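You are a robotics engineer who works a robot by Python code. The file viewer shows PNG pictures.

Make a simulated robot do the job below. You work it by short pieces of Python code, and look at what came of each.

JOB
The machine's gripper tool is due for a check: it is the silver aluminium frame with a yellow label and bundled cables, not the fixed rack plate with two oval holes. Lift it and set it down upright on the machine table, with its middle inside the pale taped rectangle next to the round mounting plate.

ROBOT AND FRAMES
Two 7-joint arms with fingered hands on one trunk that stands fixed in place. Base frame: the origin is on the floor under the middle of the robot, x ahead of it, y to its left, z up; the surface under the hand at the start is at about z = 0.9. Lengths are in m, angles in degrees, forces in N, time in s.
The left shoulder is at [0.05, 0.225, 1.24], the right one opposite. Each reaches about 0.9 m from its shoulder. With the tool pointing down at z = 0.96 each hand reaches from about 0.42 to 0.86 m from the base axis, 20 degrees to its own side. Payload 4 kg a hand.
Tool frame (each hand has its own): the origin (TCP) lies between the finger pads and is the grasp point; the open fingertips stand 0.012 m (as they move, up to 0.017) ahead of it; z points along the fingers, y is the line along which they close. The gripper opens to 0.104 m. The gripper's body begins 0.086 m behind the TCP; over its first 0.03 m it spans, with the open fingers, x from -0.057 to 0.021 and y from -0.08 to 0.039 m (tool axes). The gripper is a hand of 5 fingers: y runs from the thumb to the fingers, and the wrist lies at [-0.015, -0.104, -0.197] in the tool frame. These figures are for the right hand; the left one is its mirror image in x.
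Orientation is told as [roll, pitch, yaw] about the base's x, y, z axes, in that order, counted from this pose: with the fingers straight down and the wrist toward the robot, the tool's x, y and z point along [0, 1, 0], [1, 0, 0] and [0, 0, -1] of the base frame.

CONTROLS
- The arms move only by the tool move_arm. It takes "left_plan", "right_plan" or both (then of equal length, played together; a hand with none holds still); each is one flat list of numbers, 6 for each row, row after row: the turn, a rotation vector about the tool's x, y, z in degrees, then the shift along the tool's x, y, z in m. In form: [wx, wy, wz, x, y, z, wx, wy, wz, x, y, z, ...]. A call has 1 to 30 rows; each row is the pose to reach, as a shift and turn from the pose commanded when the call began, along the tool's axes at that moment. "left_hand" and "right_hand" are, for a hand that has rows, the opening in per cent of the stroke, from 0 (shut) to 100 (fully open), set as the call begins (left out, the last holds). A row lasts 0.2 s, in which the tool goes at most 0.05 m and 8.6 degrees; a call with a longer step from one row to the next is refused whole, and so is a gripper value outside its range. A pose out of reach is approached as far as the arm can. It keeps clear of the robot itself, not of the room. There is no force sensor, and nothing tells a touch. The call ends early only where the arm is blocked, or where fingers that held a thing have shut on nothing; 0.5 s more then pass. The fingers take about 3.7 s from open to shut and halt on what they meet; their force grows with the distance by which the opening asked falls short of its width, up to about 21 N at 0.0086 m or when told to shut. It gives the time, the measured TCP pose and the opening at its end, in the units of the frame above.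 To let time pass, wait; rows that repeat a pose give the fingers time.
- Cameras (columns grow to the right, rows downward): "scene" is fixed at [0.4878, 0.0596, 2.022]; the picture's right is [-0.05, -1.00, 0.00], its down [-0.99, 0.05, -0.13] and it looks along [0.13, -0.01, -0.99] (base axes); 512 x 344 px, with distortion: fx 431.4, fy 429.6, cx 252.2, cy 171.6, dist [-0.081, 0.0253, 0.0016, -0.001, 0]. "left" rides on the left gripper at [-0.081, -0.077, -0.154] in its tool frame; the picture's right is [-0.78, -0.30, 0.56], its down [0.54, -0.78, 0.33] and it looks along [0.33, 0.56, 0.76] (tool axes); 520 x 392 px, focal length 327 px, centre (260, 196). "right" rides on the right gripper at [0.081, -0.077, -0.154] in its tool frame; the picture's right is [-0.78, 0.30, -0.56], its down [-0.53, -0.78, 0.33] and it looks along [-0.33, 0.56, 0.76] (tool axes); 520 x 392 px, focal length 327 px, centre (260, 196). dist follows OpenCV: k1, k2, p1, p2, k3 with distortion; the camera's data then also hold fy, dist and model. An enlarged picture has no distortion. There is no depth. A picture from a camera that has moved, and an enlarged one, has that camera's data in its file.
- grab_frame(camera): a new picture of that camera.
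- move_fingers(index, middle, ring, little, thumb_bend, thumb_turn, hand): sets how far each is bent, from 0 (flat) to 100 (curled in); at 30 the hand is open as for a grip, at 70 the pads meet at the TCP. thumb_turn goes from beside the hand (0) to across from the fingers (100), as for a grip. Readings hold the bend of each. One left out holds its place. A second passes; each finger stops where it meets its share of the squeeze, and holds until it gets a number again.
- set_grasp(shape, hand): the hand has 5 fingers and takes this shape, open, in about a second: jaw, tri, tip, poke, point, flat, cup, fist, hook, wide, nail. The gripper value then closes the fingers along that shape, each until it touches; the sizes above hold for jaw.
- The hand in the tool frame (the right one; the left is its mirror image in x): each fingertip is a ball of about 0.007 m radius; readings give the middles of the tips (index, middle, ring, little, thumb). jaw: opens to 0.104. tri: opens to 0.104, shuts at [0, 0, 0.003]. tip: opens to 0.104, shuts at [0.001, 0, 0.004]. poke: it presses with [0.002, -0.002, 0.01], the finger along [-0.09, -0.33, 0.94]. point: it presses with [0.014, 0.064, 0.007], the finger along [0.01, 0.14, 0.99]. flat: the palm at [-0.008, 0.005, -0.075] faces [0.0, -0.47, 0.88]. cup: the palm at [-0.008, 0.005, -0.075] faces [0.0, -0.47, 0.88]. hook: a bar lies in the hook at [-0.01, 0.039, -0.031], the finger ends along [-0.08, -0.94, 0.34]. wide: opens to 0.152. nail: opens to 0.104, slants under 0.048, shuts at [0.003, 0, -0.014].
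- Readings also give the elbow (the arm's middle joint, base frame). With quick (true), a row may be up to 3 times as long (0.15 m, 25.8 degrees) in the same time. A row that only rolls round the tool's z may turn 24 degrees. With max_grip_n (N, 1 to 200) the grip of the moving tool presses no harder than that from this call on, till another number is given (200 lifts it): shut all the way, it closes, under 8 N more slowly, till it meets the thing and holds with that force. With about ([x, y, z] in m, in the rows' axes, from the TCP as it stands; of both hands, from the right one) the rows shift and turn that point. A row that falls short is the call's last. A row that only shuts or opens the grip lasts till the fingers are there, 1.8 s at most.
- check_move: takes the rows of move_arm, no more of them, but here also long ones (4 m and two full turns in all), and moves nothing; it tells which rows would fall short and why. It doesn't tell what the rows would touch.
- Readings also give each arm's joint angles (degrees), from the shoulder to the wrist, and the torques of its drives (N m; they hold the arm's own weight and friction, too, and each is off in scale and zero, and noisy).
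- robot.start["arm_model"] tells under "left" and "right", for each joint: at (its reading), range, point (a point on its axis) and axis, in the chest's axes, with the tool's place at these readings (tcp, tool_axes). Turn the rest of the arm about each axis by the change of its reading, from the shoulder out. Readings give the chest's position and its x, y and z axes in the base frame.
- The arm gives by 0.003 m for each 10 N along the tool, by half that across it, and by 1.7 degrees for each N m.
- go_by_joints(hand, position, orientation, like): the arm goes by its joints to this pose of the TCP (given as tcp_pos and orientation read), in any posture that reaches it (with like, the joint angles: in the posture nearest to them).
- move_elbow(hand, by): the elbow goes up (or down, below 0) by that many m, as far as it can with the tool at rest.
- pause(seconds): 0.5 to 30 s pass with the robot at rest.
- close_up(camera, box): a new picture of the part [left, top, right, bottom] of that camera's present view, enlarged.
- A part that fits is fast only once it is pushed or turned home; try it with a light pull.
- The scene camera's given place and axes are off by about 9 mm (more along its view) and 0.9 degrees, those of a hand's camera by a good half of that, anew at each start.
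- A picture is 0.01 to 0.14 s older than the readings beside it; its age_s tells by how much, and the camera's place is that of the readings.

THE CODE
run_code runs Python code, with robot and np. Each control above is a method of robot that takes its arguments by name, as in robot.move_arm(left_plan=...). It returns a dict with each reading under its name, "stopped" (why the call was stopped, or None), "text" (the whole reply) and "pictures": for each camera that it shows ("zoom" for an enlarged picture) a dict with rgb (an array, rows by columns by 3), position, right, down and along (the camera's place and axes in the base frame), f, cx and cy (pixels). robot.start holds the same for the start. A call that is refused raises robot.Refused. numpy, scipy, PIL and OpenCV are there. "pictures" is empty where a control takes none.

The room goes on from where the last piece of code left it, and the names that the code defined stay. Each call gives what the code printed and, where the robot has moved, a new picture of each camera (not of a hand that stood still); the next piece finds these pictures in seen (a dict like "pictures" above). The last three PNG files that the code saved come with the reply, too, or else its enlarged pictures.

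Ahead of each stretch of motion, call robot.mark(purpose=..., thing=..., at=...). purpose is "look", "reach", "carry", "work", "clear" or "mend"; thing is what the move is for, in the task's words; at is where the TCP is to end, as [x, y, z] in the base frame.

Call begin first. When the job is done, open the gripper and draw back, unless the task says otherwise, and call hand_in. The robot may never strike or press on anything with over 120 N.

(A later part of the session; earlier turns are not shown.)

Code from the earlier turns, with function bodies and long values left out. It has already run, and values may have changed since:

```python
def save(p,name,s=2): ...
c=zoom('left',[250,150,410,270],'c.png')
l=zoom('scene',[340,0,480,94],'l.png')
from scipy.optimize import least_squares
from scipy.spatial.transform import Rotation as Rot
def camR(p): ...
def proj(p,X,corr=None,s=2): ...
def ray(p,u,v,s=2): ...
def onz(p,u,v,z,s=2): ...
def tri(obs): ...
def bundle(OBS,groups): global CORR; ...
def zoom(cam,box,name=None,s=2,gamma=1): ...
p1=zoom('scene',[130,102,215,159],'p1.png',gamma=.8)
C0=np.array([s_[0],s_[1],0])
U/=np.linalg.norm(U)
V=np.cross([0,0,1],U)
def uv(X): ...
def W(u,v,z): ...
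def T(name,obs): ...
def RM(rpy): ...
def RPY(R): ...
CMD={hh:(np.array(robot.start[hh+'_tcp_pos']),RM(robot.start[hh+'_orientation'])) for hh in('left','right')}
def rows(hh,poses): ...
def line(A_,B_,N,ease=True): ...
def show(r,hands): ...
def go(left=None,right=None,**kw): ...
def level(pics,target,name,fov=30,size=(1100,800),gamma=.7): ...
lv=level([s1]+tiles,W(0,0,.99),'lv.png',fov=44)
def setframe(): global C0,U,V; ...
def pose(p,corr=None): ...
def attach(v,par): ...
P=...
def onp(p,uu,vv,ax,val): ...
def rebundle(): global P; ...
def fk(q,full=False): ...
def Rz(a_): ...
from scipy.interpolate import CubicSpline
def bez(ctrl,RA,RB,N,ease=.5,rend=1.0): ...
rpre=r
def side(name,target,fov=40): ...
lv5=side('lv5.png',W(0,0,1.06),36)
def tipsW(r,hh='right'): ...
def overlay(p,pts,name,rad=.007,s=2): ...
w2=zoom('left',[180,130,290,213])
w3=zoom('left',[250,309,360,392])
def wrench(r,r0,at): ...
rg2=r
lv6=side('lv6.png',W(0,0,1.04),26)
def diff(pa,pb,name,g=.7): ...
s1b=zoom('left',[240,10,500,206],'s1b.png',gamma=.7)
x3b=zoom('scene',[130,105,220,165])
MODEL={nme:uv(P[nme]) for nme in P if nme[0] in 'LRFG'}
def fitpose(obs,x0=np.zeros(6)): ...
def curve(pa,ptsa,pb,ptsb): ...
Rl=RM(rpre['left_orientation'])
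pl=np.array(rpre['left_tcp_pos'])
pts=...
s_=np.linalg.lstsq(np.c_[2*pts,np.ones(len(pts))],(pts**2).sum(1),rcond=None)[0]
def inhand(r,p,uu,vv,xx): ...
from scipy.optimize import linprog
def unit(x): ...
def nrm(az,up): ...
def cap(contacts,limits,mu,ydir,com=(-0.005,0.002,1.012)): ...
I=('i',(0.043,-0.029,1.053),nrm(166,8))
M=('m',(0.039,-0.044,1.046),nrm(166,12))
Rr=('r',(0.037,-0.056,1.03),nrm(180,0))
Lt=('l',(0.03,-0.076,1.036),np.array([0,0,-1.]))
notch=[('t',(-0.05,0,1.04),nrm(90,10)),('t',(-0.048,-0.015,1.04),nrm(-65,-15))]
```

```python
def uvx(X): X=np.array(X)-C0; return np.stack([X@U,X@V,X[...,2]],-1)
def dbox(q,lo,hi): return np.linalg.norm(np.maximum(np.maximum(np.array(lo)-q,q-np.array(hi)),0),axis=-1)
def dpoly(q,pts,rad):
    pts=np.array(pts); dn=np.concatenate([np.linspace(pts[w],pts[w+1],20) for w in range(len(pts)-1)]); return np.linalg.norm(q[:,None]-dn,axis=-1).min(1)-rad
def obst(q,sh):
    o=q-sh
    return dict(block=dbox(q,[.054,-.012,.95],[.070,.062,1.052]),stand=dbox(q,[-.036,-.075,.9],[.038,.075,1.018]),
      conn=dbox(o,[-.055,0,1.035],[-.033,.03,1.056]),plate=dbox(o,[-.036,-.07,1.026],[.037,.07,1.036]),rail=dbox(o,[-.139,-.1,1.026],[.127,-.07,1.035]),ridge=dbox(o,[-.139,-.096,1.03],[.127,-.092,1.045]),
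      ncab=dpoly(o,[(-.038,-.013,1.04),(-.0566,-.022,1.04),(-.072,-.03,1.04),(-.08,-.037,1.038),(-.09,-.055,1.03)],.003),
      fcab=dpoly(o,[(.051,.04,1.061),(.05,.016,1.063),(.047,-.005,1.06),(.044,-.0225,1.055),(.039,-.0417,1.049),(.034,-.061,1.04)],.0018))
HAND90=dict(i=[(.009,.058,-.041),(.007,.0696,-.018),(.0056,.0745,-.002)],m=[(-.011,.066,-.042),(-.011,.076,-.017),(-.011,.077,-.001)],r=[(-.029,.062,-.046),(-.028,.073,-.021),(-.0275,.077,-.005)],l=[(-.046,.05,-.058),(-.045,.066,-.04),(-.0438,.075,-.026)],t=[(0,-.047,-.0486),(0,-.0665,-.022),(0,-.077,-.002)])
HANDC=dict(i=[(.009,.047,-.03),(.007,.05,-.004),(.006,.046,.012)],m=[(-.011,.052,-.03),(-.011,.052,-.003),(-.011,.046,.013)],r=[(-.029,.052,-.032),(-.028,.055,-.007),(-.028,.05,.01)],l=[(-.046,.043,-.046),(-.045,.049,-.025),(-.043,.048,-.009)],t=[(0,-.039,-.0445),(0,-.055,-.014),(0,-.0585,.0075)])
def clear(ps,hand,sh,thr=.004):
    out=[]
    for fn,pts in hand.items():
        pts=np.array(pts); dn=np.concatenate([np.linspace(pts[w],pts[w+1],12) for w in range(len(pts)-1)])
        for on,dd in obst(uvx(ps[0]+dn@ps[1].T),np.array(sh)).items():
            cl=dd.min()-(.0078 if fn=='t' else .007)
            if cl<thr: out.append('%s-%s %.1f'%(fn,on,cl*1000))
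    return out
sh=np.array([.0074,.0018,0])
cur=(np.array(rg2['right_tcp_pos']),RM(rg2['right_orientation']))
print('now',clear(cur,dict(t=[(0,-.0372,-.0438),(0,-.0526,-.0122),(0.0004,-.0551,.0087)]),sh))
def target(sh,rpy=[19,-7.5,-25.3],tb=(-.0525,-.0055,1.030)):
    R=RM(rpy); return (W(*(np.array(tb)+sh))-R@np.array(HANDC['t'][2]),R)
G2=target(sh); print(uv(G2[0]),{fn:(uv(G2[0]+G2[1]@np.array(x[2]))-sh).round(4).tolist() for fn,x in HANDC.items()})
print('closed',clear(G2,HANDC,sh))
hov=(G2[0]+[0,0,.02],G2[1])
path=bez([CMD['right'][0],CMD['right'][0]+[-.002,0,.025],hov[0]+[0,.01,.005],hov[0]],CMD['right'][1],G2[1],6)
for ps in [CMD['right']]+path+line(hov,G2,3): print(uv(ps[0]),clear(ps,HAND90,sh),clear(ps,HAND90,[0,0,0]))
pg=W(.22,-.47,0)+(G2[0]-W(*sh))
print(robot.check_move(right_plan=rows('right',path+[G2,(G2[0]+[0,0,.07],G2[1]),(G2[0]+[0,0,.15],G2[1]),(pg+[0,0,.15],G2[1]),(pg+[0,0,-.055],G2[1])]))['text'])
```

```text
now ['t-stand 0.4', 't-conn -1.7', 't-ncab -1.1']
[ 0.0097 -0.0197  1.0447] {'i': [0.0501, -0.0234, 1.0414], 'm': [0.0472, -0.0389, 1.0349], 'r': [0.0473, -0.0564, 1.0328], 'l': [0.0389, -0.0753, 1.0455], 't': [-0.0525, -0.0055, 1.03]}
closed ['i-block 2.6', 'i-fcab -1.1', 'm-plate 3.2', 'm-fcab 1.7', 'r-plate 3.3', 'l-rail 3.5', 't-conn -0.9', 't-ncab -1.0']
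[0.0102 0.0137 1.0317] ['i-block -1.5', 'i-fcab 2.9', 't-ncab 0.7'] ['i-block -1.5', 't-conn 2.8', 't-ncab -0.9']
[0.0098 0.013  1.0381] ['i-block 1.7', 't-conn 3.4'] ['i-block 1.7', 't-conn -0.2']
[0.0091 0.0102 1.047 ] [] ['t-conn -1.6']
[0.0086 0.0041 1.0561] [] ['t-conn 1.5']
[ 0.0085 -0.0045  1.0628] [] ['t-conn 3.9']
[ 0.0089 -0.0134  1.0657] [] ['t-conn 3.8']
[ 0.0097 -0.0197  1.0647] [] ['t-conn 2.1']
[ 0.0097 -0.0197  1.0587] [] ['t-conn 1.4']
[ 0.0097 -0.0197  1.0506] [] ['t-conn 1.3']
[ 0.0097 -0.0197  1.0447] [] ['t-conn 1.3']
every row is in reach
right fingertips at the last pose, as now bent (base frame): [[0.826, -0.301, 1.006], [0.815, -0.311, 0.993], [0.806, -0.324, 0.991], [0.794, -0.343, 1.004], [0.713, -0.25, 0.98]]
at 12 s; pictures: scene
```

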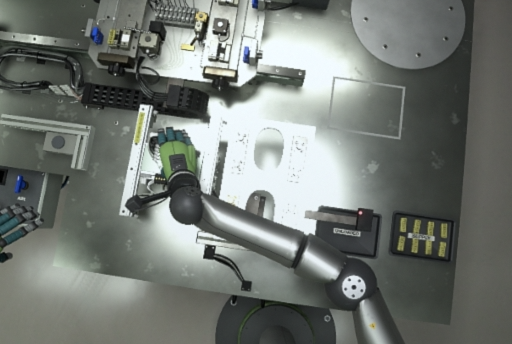

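```python
robot.mark(purpose='mend',thing='gripper tool',at=[float(x) for x in G2[0]])
r=go(right=[CMD['right']],right_hand=96)
print([uv(t).tolist() for t in tipsW(r)])
lv6=side('lv6.png',W(0,0,1.04),26)
x3c=zoom('scene',[130,105,220,165],'x3c.png'); diff(x3b,x3c,'d2.png',1)
```

```text
t 14.1 stopped None
right tcp_pos [0.6535, 0.2612, 1.0321]
right orientation [13.1, -6.2, 5.6]
right grip_width 0.1488
right bend [16.0, 18.0, 16.0, 2.0, 0.0, 100.0]
right fingertips [[0.0059, 0.0799, -0.0118], [-0.0113, 0.0794, -0.011], [-0.0275, 0.0799, -0.014], [-0.0452, 0.0761, -0.0349], [-0.0005, -0.0794, -0.013]]
right joint angles [88.7, -18.0, -94.8, 46.8, -124.2, 56.4, -104.7]
right joint torques [19.35, 0.01, 7.45, 2.59, -0.29, -0.84, 0.02]
right elbow [0.3747, -0.099, 1.2303]

[[0.0835, 0.0386, 1.0535], [0.0884, 0.0227, 1.0488], [0.0938, 0.0072, 1.0481], [0.095, -0.0155, 1.0639], [-0.0659, -0.0142, 1.036]]
at 14 s; pictures: scene, right, lv6.png, x3c.png, d2.png
```

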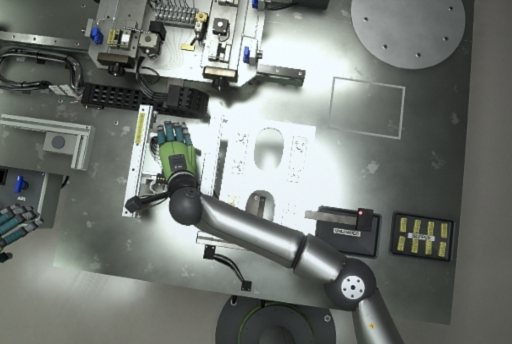

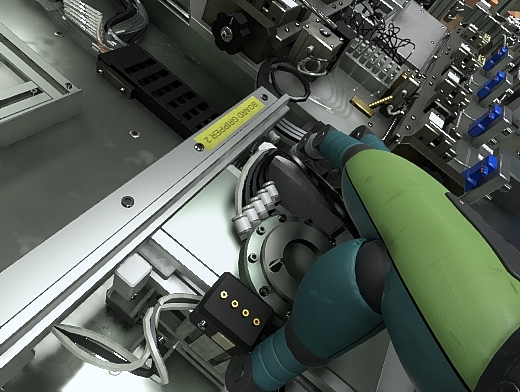

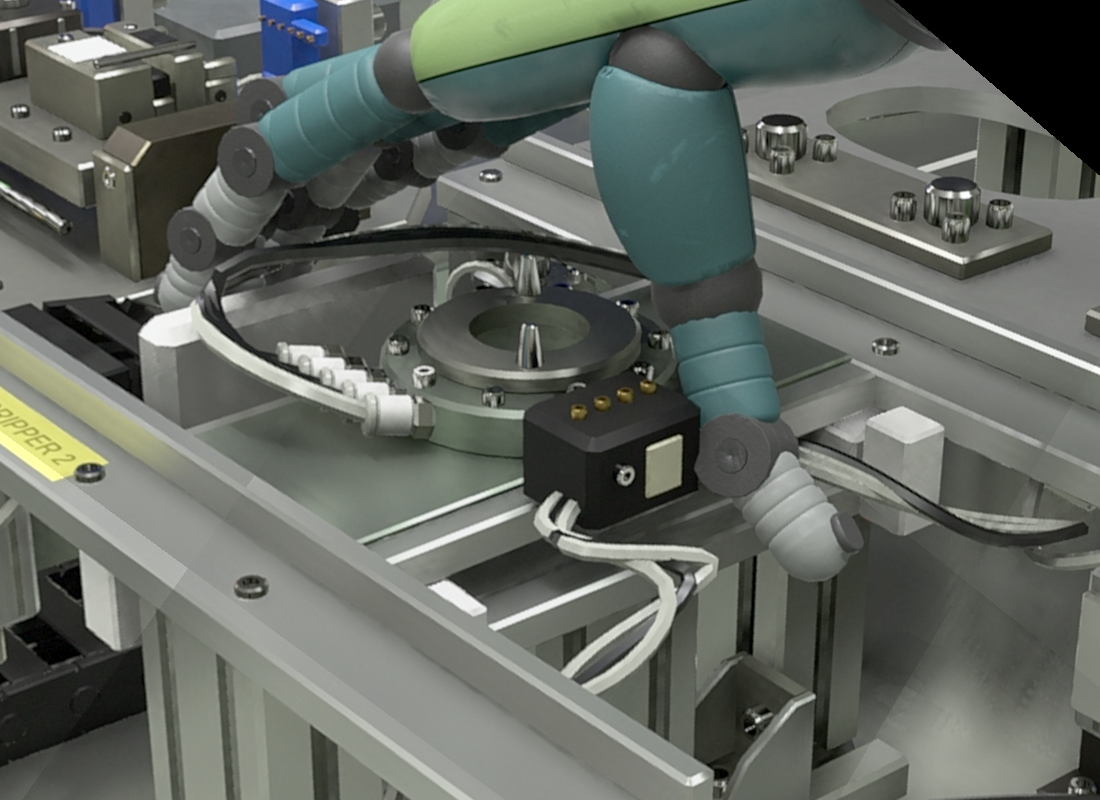

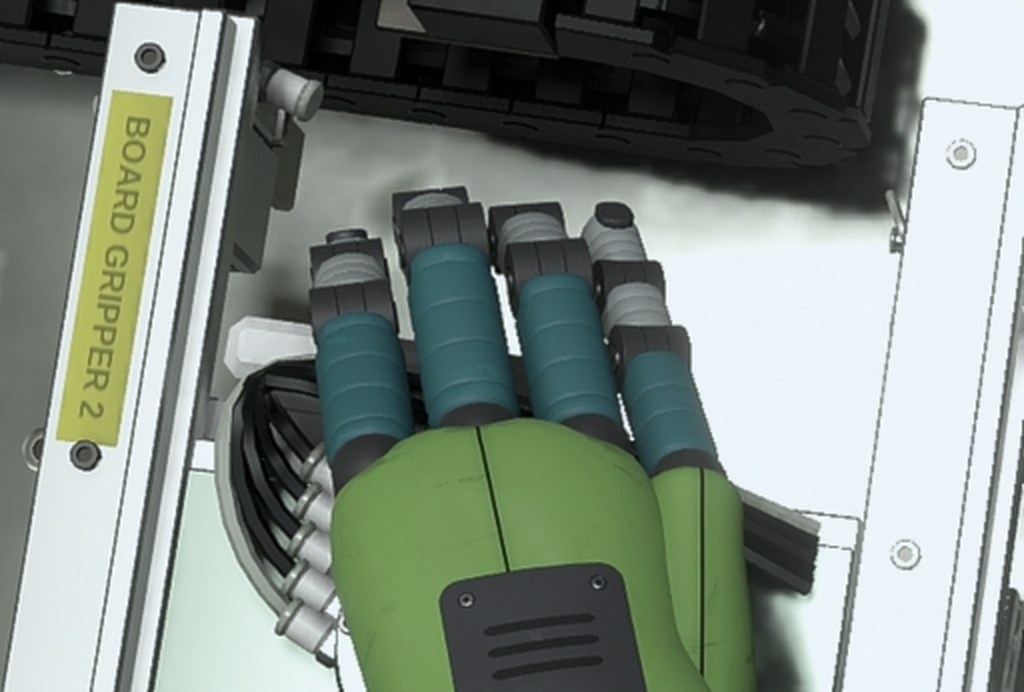

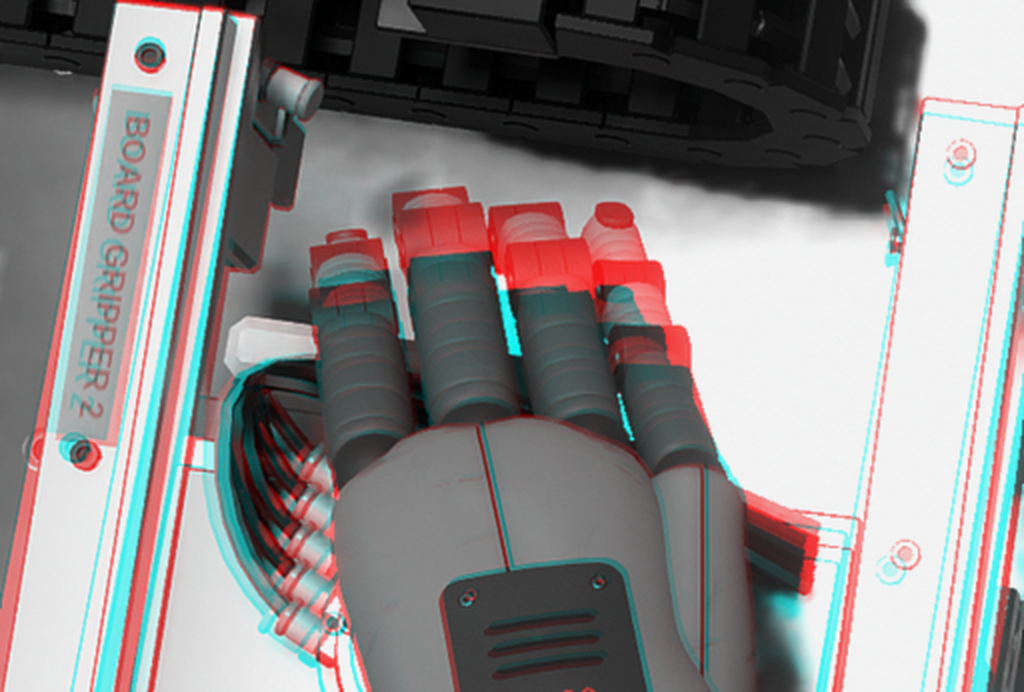

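```python
ro=r
xo,OW=fitpose([('L1',x3c,150,56),('L2',x3c,86,453),('R1',x3c,961,153),('R2',x3c,905,554),('L2',lv6,90,470),('L3',lv6,251,585),('R3',lv6,885,344),('R1',lv6,490,174),('G1',lv6,578,408),('G4',lv6,648,382)])
for nme,uu,vv,xx in [('CMC',662,75,0),('MCPt',706,290,0),('IP',731,457,.008),('tball',818,545,0)]: 
    t_=inhand(ro,lv6,uu,vv,xx); print(nme,t_,uv(np.array(ro['right_tcp_pos'])+RM(ro['right_orientation'])@t_))
x1=zoom('right',[170,280,320,392],'x1.png',gamma=.7)
lv7=side('lv7.png',W(-0.05,-0.01,1.035),13)
```

```text
shift [ 0.0088 -0.0016  0.0013] rot [-0.23  0.15  1.28] res 2.7
CMC [ 0.     -0.0242 -0.0859] [-0.0161 -0.0156  1.1127]
MCPt [ 0.     -0.045  -0.0478] [-0.0345 -0.0123  1.0735]
IP [ 0.008 -0.063 -0.02 ] [-0.0532 -0.0033  1.0465]
tball [ 0.     -0.0823 -0.0072] [-0.0686 -0.0131  1.0302]
at 14 s; pictures: x1.png, lv7.png
```

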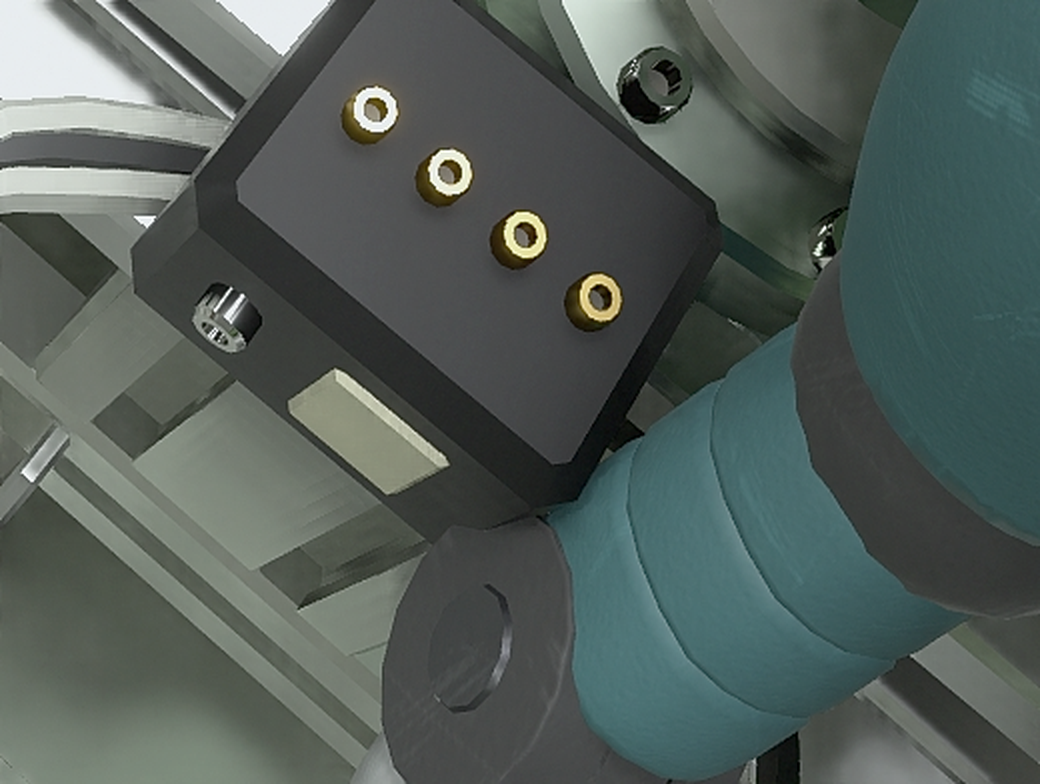

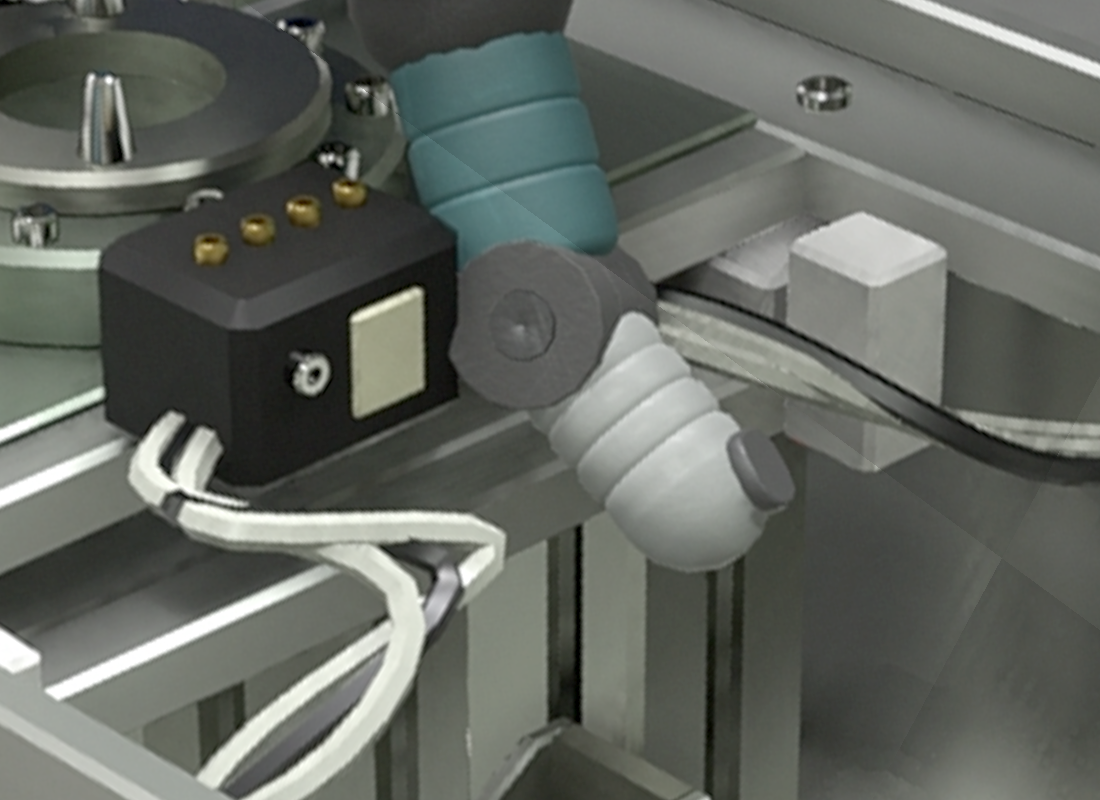

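```python
_obst=obst
def toown(q,x): return Rot.from_rotvec([0,0,-x[5]]).apply(q-[x[0],x[1],0])
def obst(q,x):
    A_=_obst(q,np.zeros(3));B_=_obst(toown(q,x),np.zeros(3)); B_['block']=A_['block'];B_['stand']=A_['stand']; return B_
def ownW(mm,x): return W(*(Rot.from_rotvec([0,0,x[5]]).apply(mm)+[x[0],x[1],0]))
R2=RM([19,-6,-24.0]); G2=(ownW([-.0525,-.0055,1.030],xo)-R2@np.array(HANDC['t'][2]),R2)
print(uv(G2[0]),{fn:toown(uv(G2[0]+G2[1]@np.array(x[2])),xo).round(4).tolist() for fn,x in HANDC.items()})
print('closed',clear(G2,HANDC,xo))
c0=CMD['right'][0]
path=bez([c0,c0+[-.008,0.004,.03],G2[0]+[-.004,.002,.035],G2[0]],CMD['right'][1],G2[1],10,rend=.8)
for ps in path: print(uv(ps[0]),clear(ps,HAND90,xo,.005))
pg=W(.22,-.47,0)+(G2[0]-W(xo[0],xo[1],0))
print(robot.check_move(right_plan=rows('right',path+[(G2[0]+[0,0,.07],G2[1]),(G2[0]+[0,0,.15],G2[1]),(pg+[0,0,.15],G2[1]),(pg+[0,0,-.055],G2[1])]))['text'])
```

```text
[ 0.0119 -0.0231  1.0432] {'i': [0.0503, -0.0234, 1.0386], 'm': [0.0473, -0.0388, 1.0322], 'r': [0.0474, -0.0564, 1.0299], 'l': [0.0393, -0.0754, 1.0427], 't': [-0.0525, -0.0055, 1.03]}
closed ['i-fcab -0.1', 'm-plate 3.3', 'm-fcab 2.8', 'r-plate 3.3', 'r-rail 3.9', 'l-plate 1.9', 'l-rail 0.7', 't-conn -0.9', 't-ncab -1.2']
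[0.0091 0.0137 1.036 ] ['i-block -0.1', 'i-fcab 4.3', 't-conn 0.2']
[0.0077 0.0129 1.042 ] ['i-block 1.9', 't-conn 3.1']
[0.0065 0.0103 1.049 ] []
[0.0059 0.0055 1.0557] []
[ 0.0061 -0.0015  1.061 ] []
[ 0.0072 -0.0099  1.0629] []
[ 0.0089 -0.0172  1.0597] []
[ 0.0103 -0.0212  1.0536] []
[ 0.0113 -0.0227  1.0476] []
[ 0.0119 -0.0231  1.0432] []
every row is in reach
right fingertips at the last pose, as now bent (base frame): [[0.834, -0.304, 1.01], [0.828, -0.318, 1.003], [0.821, -0.334, 1.001], [0.807, -0.353, 1.014], [0.687, -0.245, 0.992]]
at 14 s; pictures: scene
```

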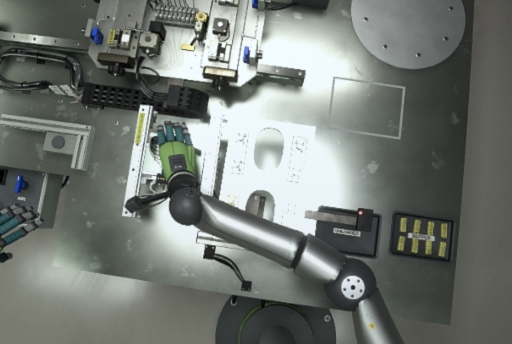

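```python
robot.mark(purpose='mend',thing='gripper tool',at=[float(x) for x in G2[0]])
r=go(right=path,right_hand=92); rfree=r
print([toown(uv(t),xo).round(4).tolist() for t in tipsW(r)],G2[0])
lv6=side('lv6.png',W(0,0,1.04),26)
x3d=zoom('scene',[130,105,220,165],'x3d.png')
x1=zoom('right',[130,110,380,392],'x1.png',gamma=.7)
```

```text
t 16.5 stopped None
right tcp_pos [0.6474, 0.2263, 1.0431]
right orientation [18.8, -6.0, -23.9]
right grip_width 0.1399
right bend [19.0, 20.0, 18.0, 8.0, 0.0, 100.0]
right fingertips [[0.0061, 0.0773, -0.008], [-0.0103, 0.0769, -0.0082], [-0.0277, 0.0775, -0.0117], [-0.0442, 0.0715, -0.0304], [-0.0011, -0.0777, -0.0097]]
right joint angles [91.0, -17.9, -97.2, 53.4, -131.0, 74.7, -70.9]
right joint torques [18.83, 0.26, 7.23, 1.31, -0.57, -0.24, -0.02]
right elbow [0.3781, -0.0983, 1.246]

[[0.0761, -0.0361, 1.0607], [0.0725, -0.0512, 1.0556], [0.0691, -0.0685, 1.0533], [0.057, -0.0878, 1.065], [-0.0754, -0.0068, 1.0438]] [0.64844078 0.22574332 1.04316746]
at 17 s; pictures: scene, right, lv6.png, x3d.png, x1.png
```

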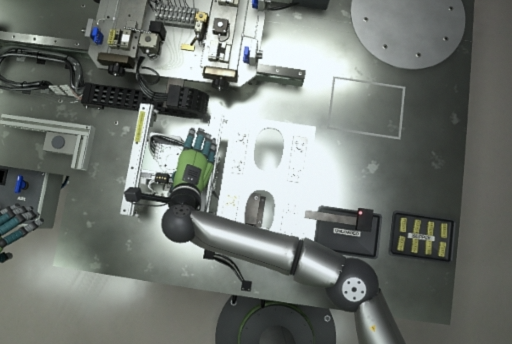

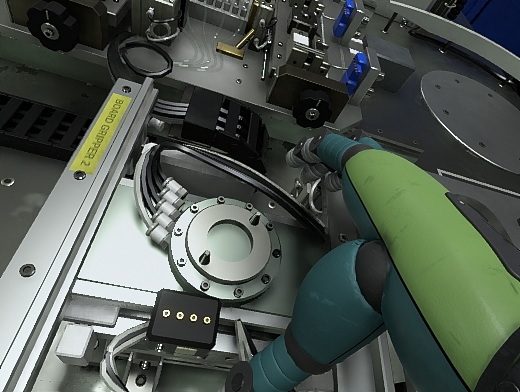

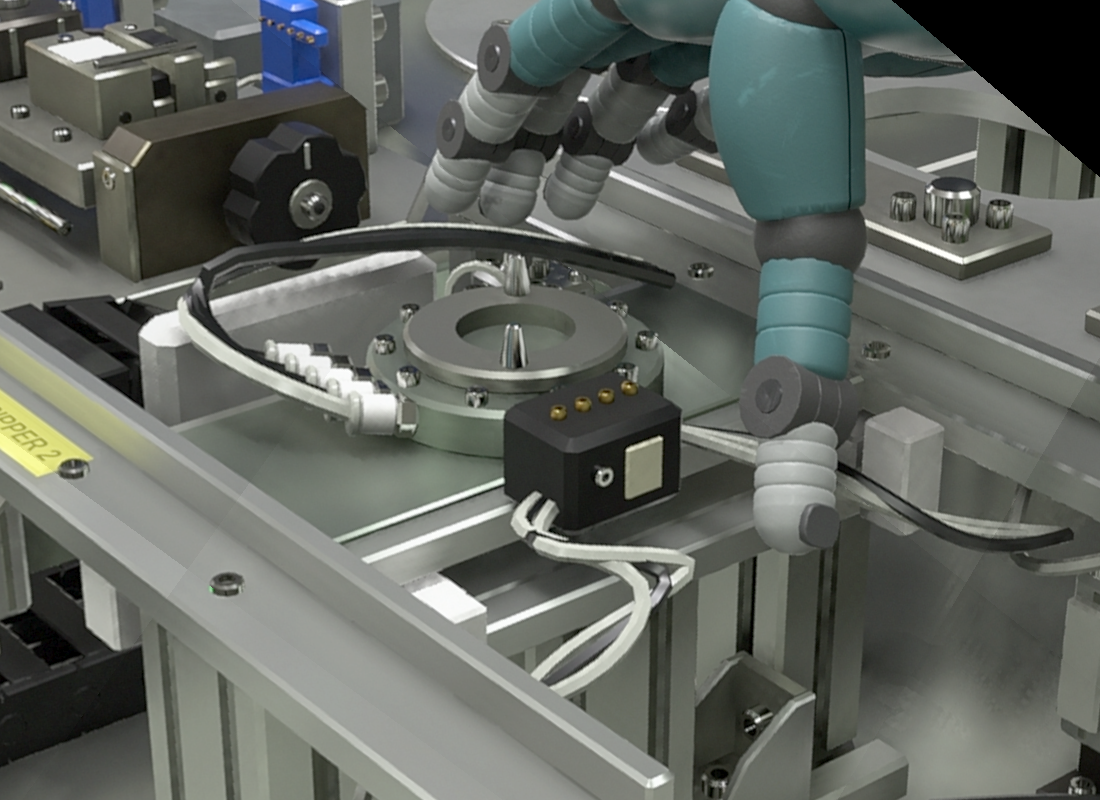

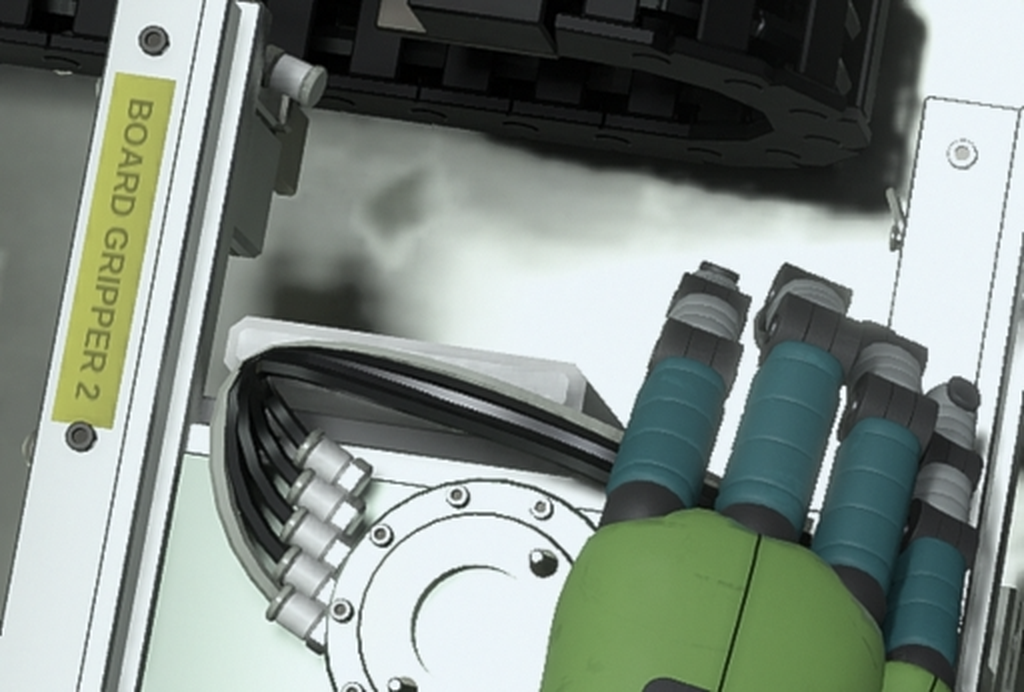

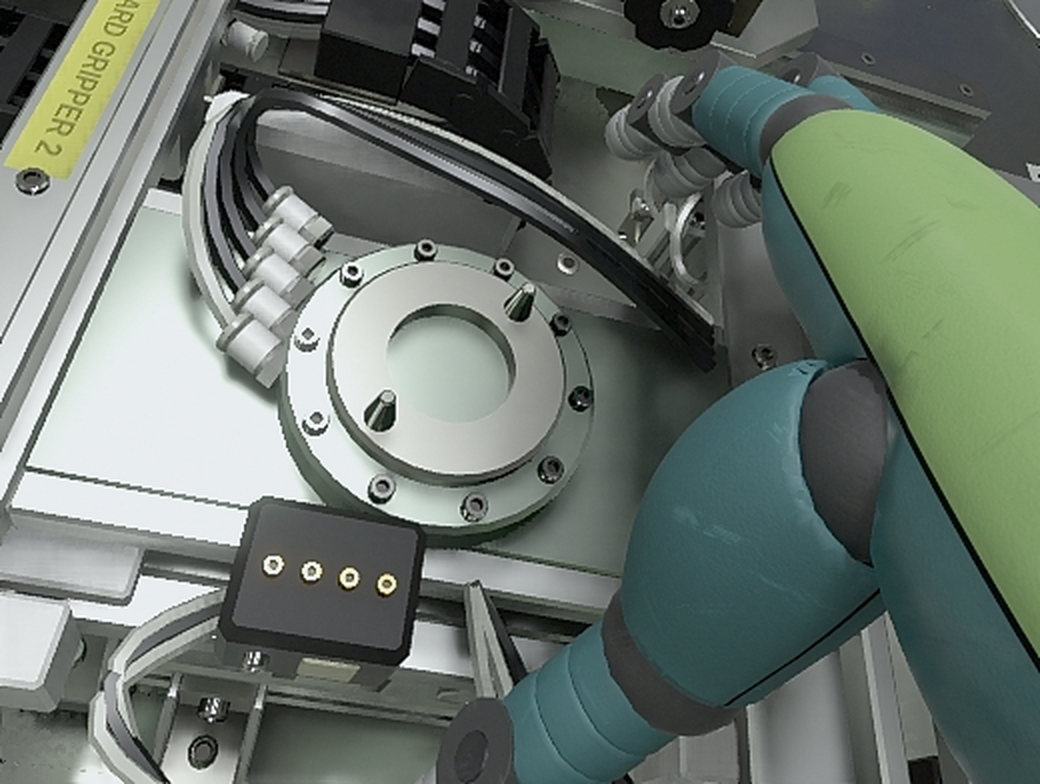

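```python
obsR=[('L2',x1,32,179),('R2',x1,765,354),('G1',x1,272,565),('G4',x1,386,584),('F1',x1,505,267),('F2',x1,562,322),('F3',x1,582,397),('F4',x1,551,467),('F5',x1,475,505),('F6',x1,381,487),('F7',x1,315,418),('F8',x1,427,248),('F9',x1,351,272)]
xr,_=fitpose(obsR)
xo,OW=fitpose([('L1',x3d,154,39),('L2',x3d,80,435),('R1',x3d,962,153),('L2',lv6,73,467),('L3',lv6,227,582),('R3',lv6,876,348),('R2',lv6,701,268),('G1',lv6,558,410),('G4',lv6,629,384)]+obsR)
cur=(np.array(rfree['right_tcp_pos']),RM(rfree['right_orientation']))
for x in (xr,xo):
    print({fn:toown(uv(cur[0]+cur[1]@np.array(xx[2])),x).round(4).tolist() for fn,xx in HANDC.items()}); print(clear(cur,HANDC,x))
for ob in ([(x1,474,585),(lv6,668,426)],):
    X=T('cable start',ob); print(toown(uv(X),xo))
for xy in [(465,590),(472,660),(478,698),(505,690),(525,675)]: print(toown(onp(x1,*xy,'z',1.04),xr).round(4))
for xy in [(420,528),(408,662)]: print('conn',toown(onp(x1,*xy,'z',1.054),xr).round(4))
```

```text
shift [0.0115 0.0028 0.0011] rot [-0.04 -0.29  0.06] res 2.1
shift [0.0107 0.0024 0.0016] rot [-0.44  0.56 -0.21] res 11.4
{'i': [0.047, -0.0263, 1.0385], 'm': [0.0443, -0.0419, 1.0321], 'r': [0.0448, -0.0595, 1.0299], 'l': [0.0371, -0.0786, 1.0428], 't': [-0.0563, -0.0108, 1.0299]}
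['i-plate 3.3', 'i-fcab -2.6', 'm-plate 0.3', 'm-fcab 0.4', 'r-plate 0.7', 'r-rail 1.2', 'r-fcab 3.2', 'l-plate 3.9', 'l-rail 0.8', 't-ncab -4.2']
{'i': [0.0479, -0.0257, 1.0385], 'm': [0.0452, -0.0413, 1.0321], 'r': [0.0458, -0.0589, 1.0299], 'l': [0.0382, -0.078, 1.0428], 't': [-0.0555, -0.0106, 1.0299]}
['i-fcab -1.9', 'm-plate 1.2', 'm-fcab 1.2', 'r-plate 1.8', 'r-rail 1.8', 'l-plate 3.5', 'l-rail 0.8', 't-conn 4.0', 't-ncab -4.4']
cable start [-0.0265 -0.0097  1.0411] [2.2, 1.9]
[-0.03718364 -0.01227238  1.0411    ]
[-0.0385 -0.0109  1.04  ]
[-0.0502 -0.0136  1.04  ]
[-0.056  -0.0154  1.04  ]
[-0.0541 -0.0201  1.04  ]
[-0.0513 -0.0235  1.04  ]
conn [-0.0338  0.0013  1.054 ]
conn [-0.0551  0.      1.054 ]
at 17 s; pictures: none, as the robot has not moved
```

```python
xo=(xo+xr)/2
R2=RM([19.3,-6,-26.2]); G2=(ownW([-.0525,-.0058,1.0305],xo)-R2@np.array(HANDC['t'][2]),R2)
print(uv(G2[0]),{fn:toown(uv(G2[0]+G2[1]@np.array(x[2])),xo).round(4).tolist() for fn,x in HANDC.items()})
print('closed',clear(G2,HANDC,xo))
bias=CMD['right'][0]-np.array(rfree['right_tcp_pos'])
G2c=(G2[0]+bias,R2)
chk=robot.check_move(right_plan=rows('right',[G2c,(G2c[0]+[0,0,.07],R2),(G2c[0]+[0,0,.15],R2)]))['text']; print(chk)
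if chk.startswith('every'):
    robot.mark(purpose='reach',thing='gripper tool',at=[float(x) for x in G2[0]])
    r=go(right=[G2c]*6,right_hand=0); rg3=r
    print([toown(uv(t),xo).round(4).tolist() for t in tipsW(r)],G2[0])
    lv6=side('lv6.png',W(0,0,1.04),26)
    x3e=zoom('scene',[140,115,230,175],'x3e.png')
    x1=zoom('right',[130,110,380,392],'x1.png',gamma=.7)
```

```text
[ 0.0135 -0.0201  1.0437] {'i': [0.0501, -0.0252, 1.0392], 'm': [0.0468, -0.0406, 1.0326], 'r': [0.0466, -0.0582, 1.0303], 'l': [0.0382, -0.0771, 1.043], 't': [-0.0525, -0.0058, 1.0305]}
closed ['i-block 3.6', 'i-fcab -0.2', 'm-plate 2.8', 'm-fcab 2.4', 'r-plate 2.6', 'r-rail 2.4', 'l-plate 3.0', 'l-rail 1.0', 't-conn -0.8', 't-ncab -1.3']
every row is in reach
right fingertips at the last pose, as now bent (base frame): [[0.719, 0.198, 1.213], [0.713, 0.184, 1.206], [0.705, 0.168, 1.204], [0.69, 0.152, 1.216], [0.578, 0.261, 1.195]]
t 18.2 stopped None
right tcp_pos [0.6487, 0.2285, 1.0447]
right orientation [19.3, -5.9, -25.9]
right grip_width 0.0977
right bend [34.0, 35.0, 34.0, 32.0, 27.0, 97.0]
right fingertips [[0.0068, 0.0541, 0.0039], [-0.0106, 0.0527, 0.0038], [-0.0277, 0.0542, 0.0001], [-0.043, 0.0554, -0.0179], [-0.0011, -0.0616, 0.0009]]
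right joint angles [90.9, -19.1, -97.1, 51.3, -130.9, 75.3, -69.9]
right joint torques [19.17, 1.05, 7.27, 1.76, -0.65, -0.42, 0.01]
right elbow [0.3754, -0.0911, 1.2408]

[[0.0547, -0.0289, 1.0488], [0.05, -0.0446, 1.0431], [0.0473, -0.0618, 1.0411], [0.0422, -0.0816, 1.0531], [-0.0589, -0.0085, 1.0372]] [0.65057328 0.22834964 1.04365465]
at 18 s; pictures: scene, right, lv6.png, x3e.png, x1.png
```

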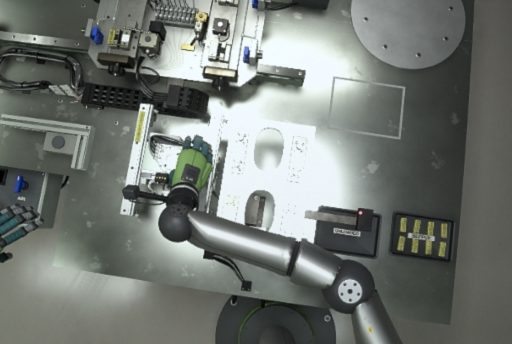

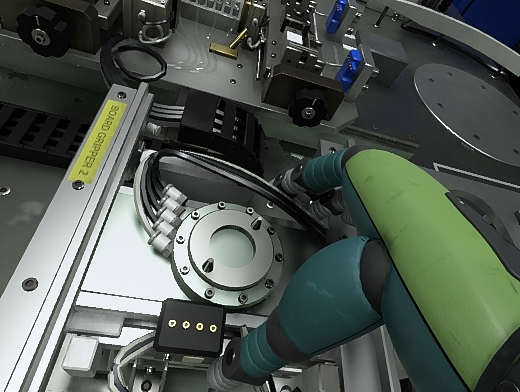

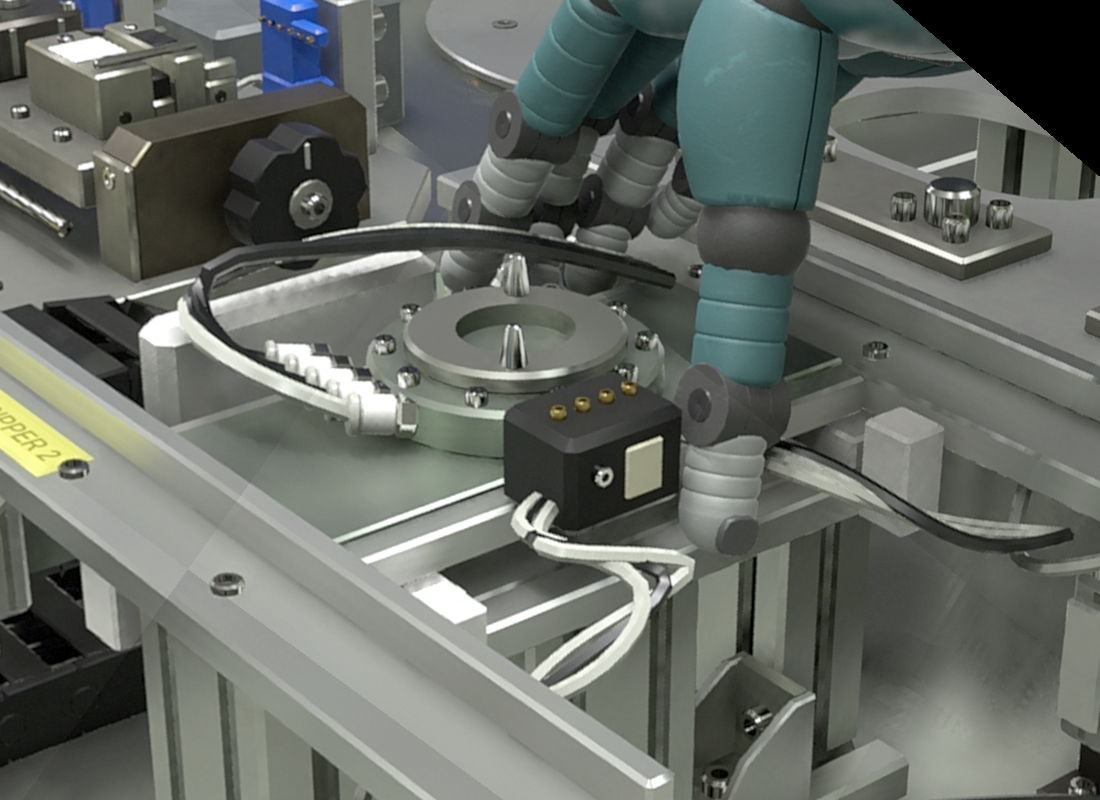

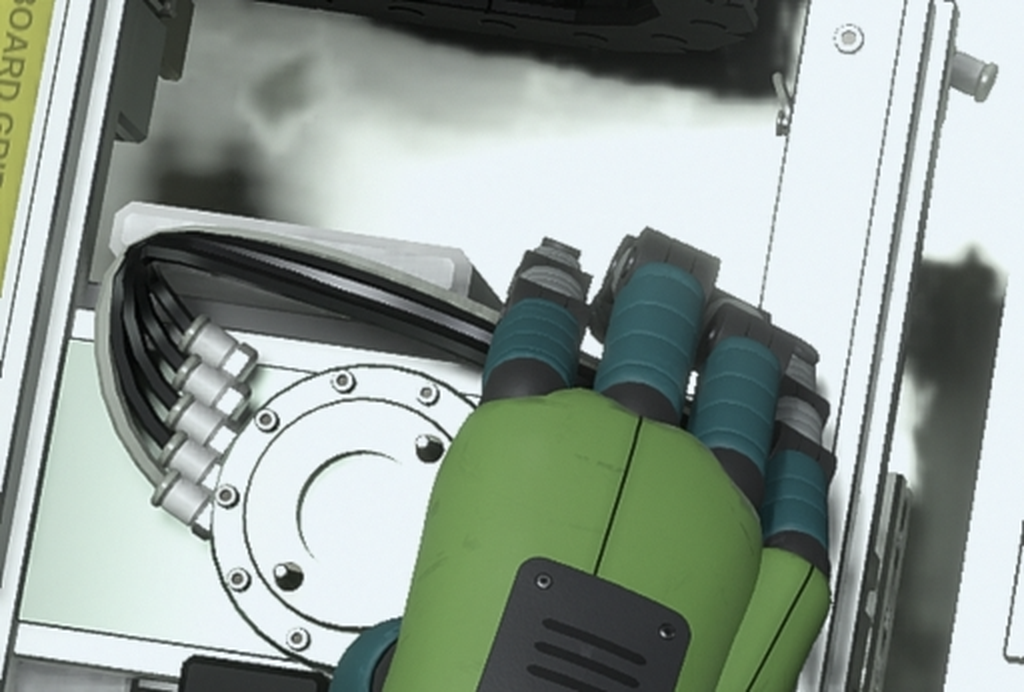

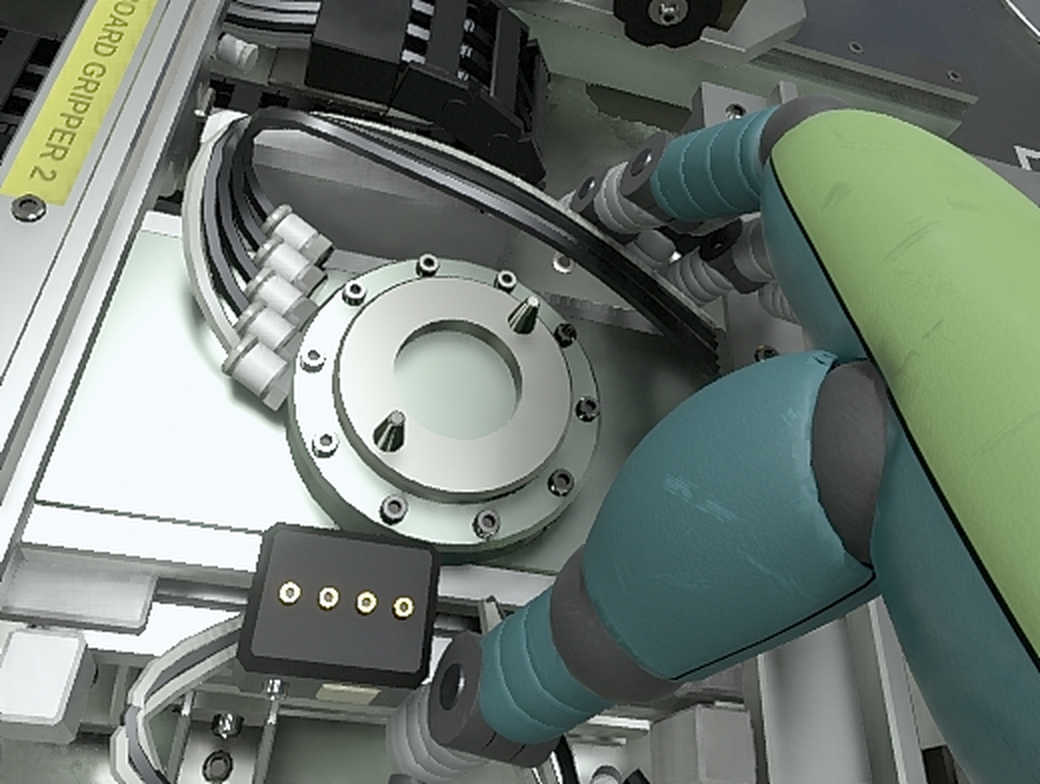

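```python
r=robot.grab_frame(camera='right'); print(r.keys())
if 'right_tcp_pos' in r:
    show(r,['right']); rg3=r
    print([toown(uv(t),xo).round(4).tolist() for t in tipsW(r)])
lv6=side('lv6.png',W(0,-0.01,1.04),18)
x3e=zoom('scene',[140,115,230,175],'x3e.png')
x1=zoom('right',[130,110,380,392],'x1.png',gamma=.7)
```

```text
dict_keys(['stopped', 'text', 'taken', 'pictures'])
at 18 s; pictures: lv6.png, x3e.png, x1.png
```

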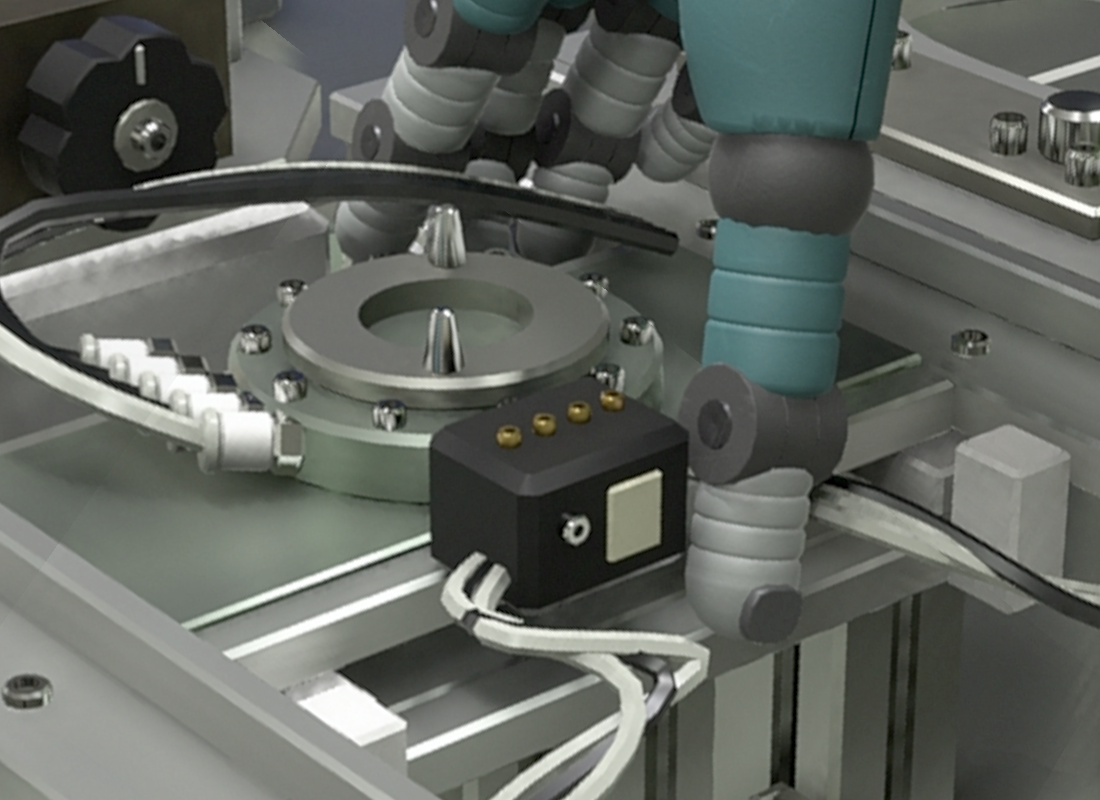

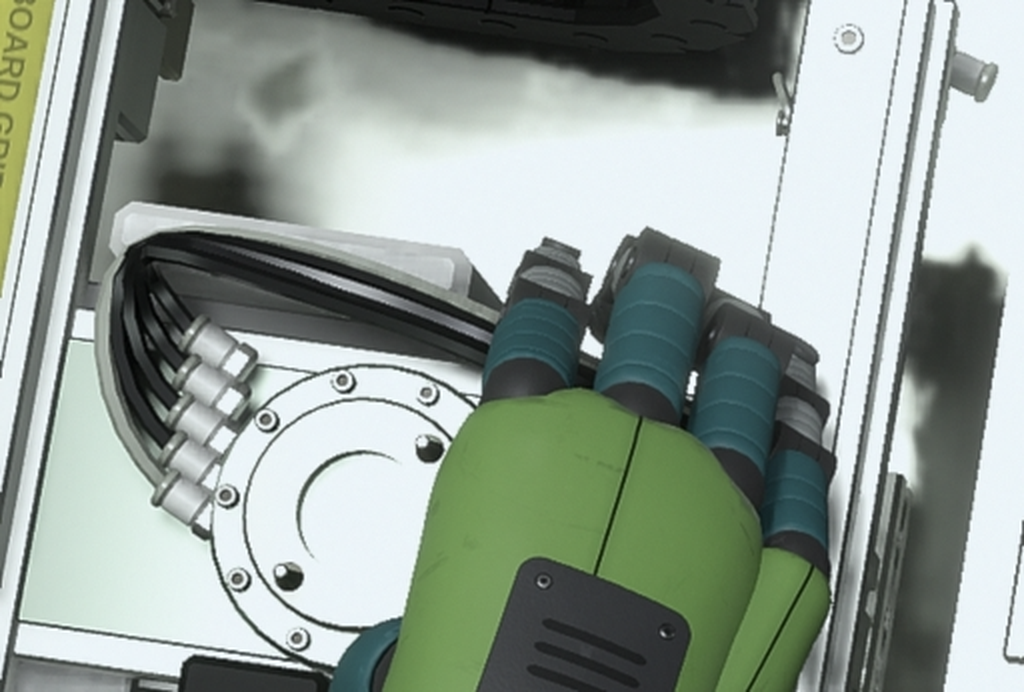

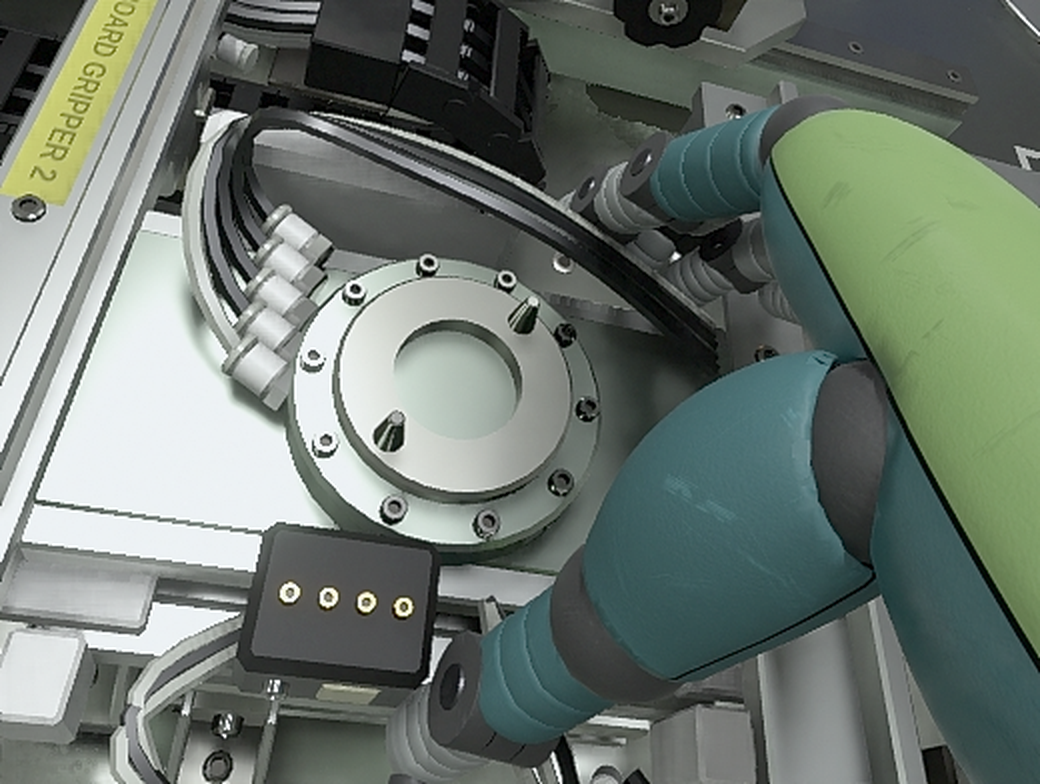

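```python
G2c=(G2c[0]+[0,0,-.0025],R2)
r=go(right=[G2c]*6,right_hand=0); rg3=r
print([toown(uv(t),xo).round(4).tolist() for t in tipsW(r)],G2c[0])
lv6=side('lv6.png',W(0,-0.01,1.04),18)
x3e=zoom('scene',[140,115,230,175],'x3e.png')
x1=zoom('right',[130,110,380,392],'x1.png',gamma=.7)
```

```text
t 19.6 stopped None
right tcp_pos [0.6505, 0.229, 1.0433]
right orientation [19.2, -5.7, -26.1]
right grip_width 0.0881
right bend [37.0, 43.0, 40.0, 43.0, 33.0, 98.0]
right fingertips [[0.0046, 0.0479, 0.0058], [-0.0098, 0.0416, 0.0035], [-0.0269, 0.0469, 0.0001], [-0.0417, 0.0439, -0.013], [0.0021, -0.0484, 0.0046]]
right joint angles [90.8, -19.5, -97.2, 50.5, -130.9, 75.1, -70.1]
right joint torques [15.86, -1.21, 6.2, 2.93, 0.71, 0.32, -0.29]
right elbow [0.3745, -0.0898, 1.2407]

[[0.0503, -0.0281, 1.0441], [0.041, -0.0405, 1.0409], [0.0419, -0.0586, 1.0391], [0.0337, -0.0753, 1.0462], [-0.0432, -0.0067, 1.0349]] [0.65161406 0.22779296 1.0412221 ]
at 20 s; pictures: scene, right, lv6.png, x3e.png, x1.png
```

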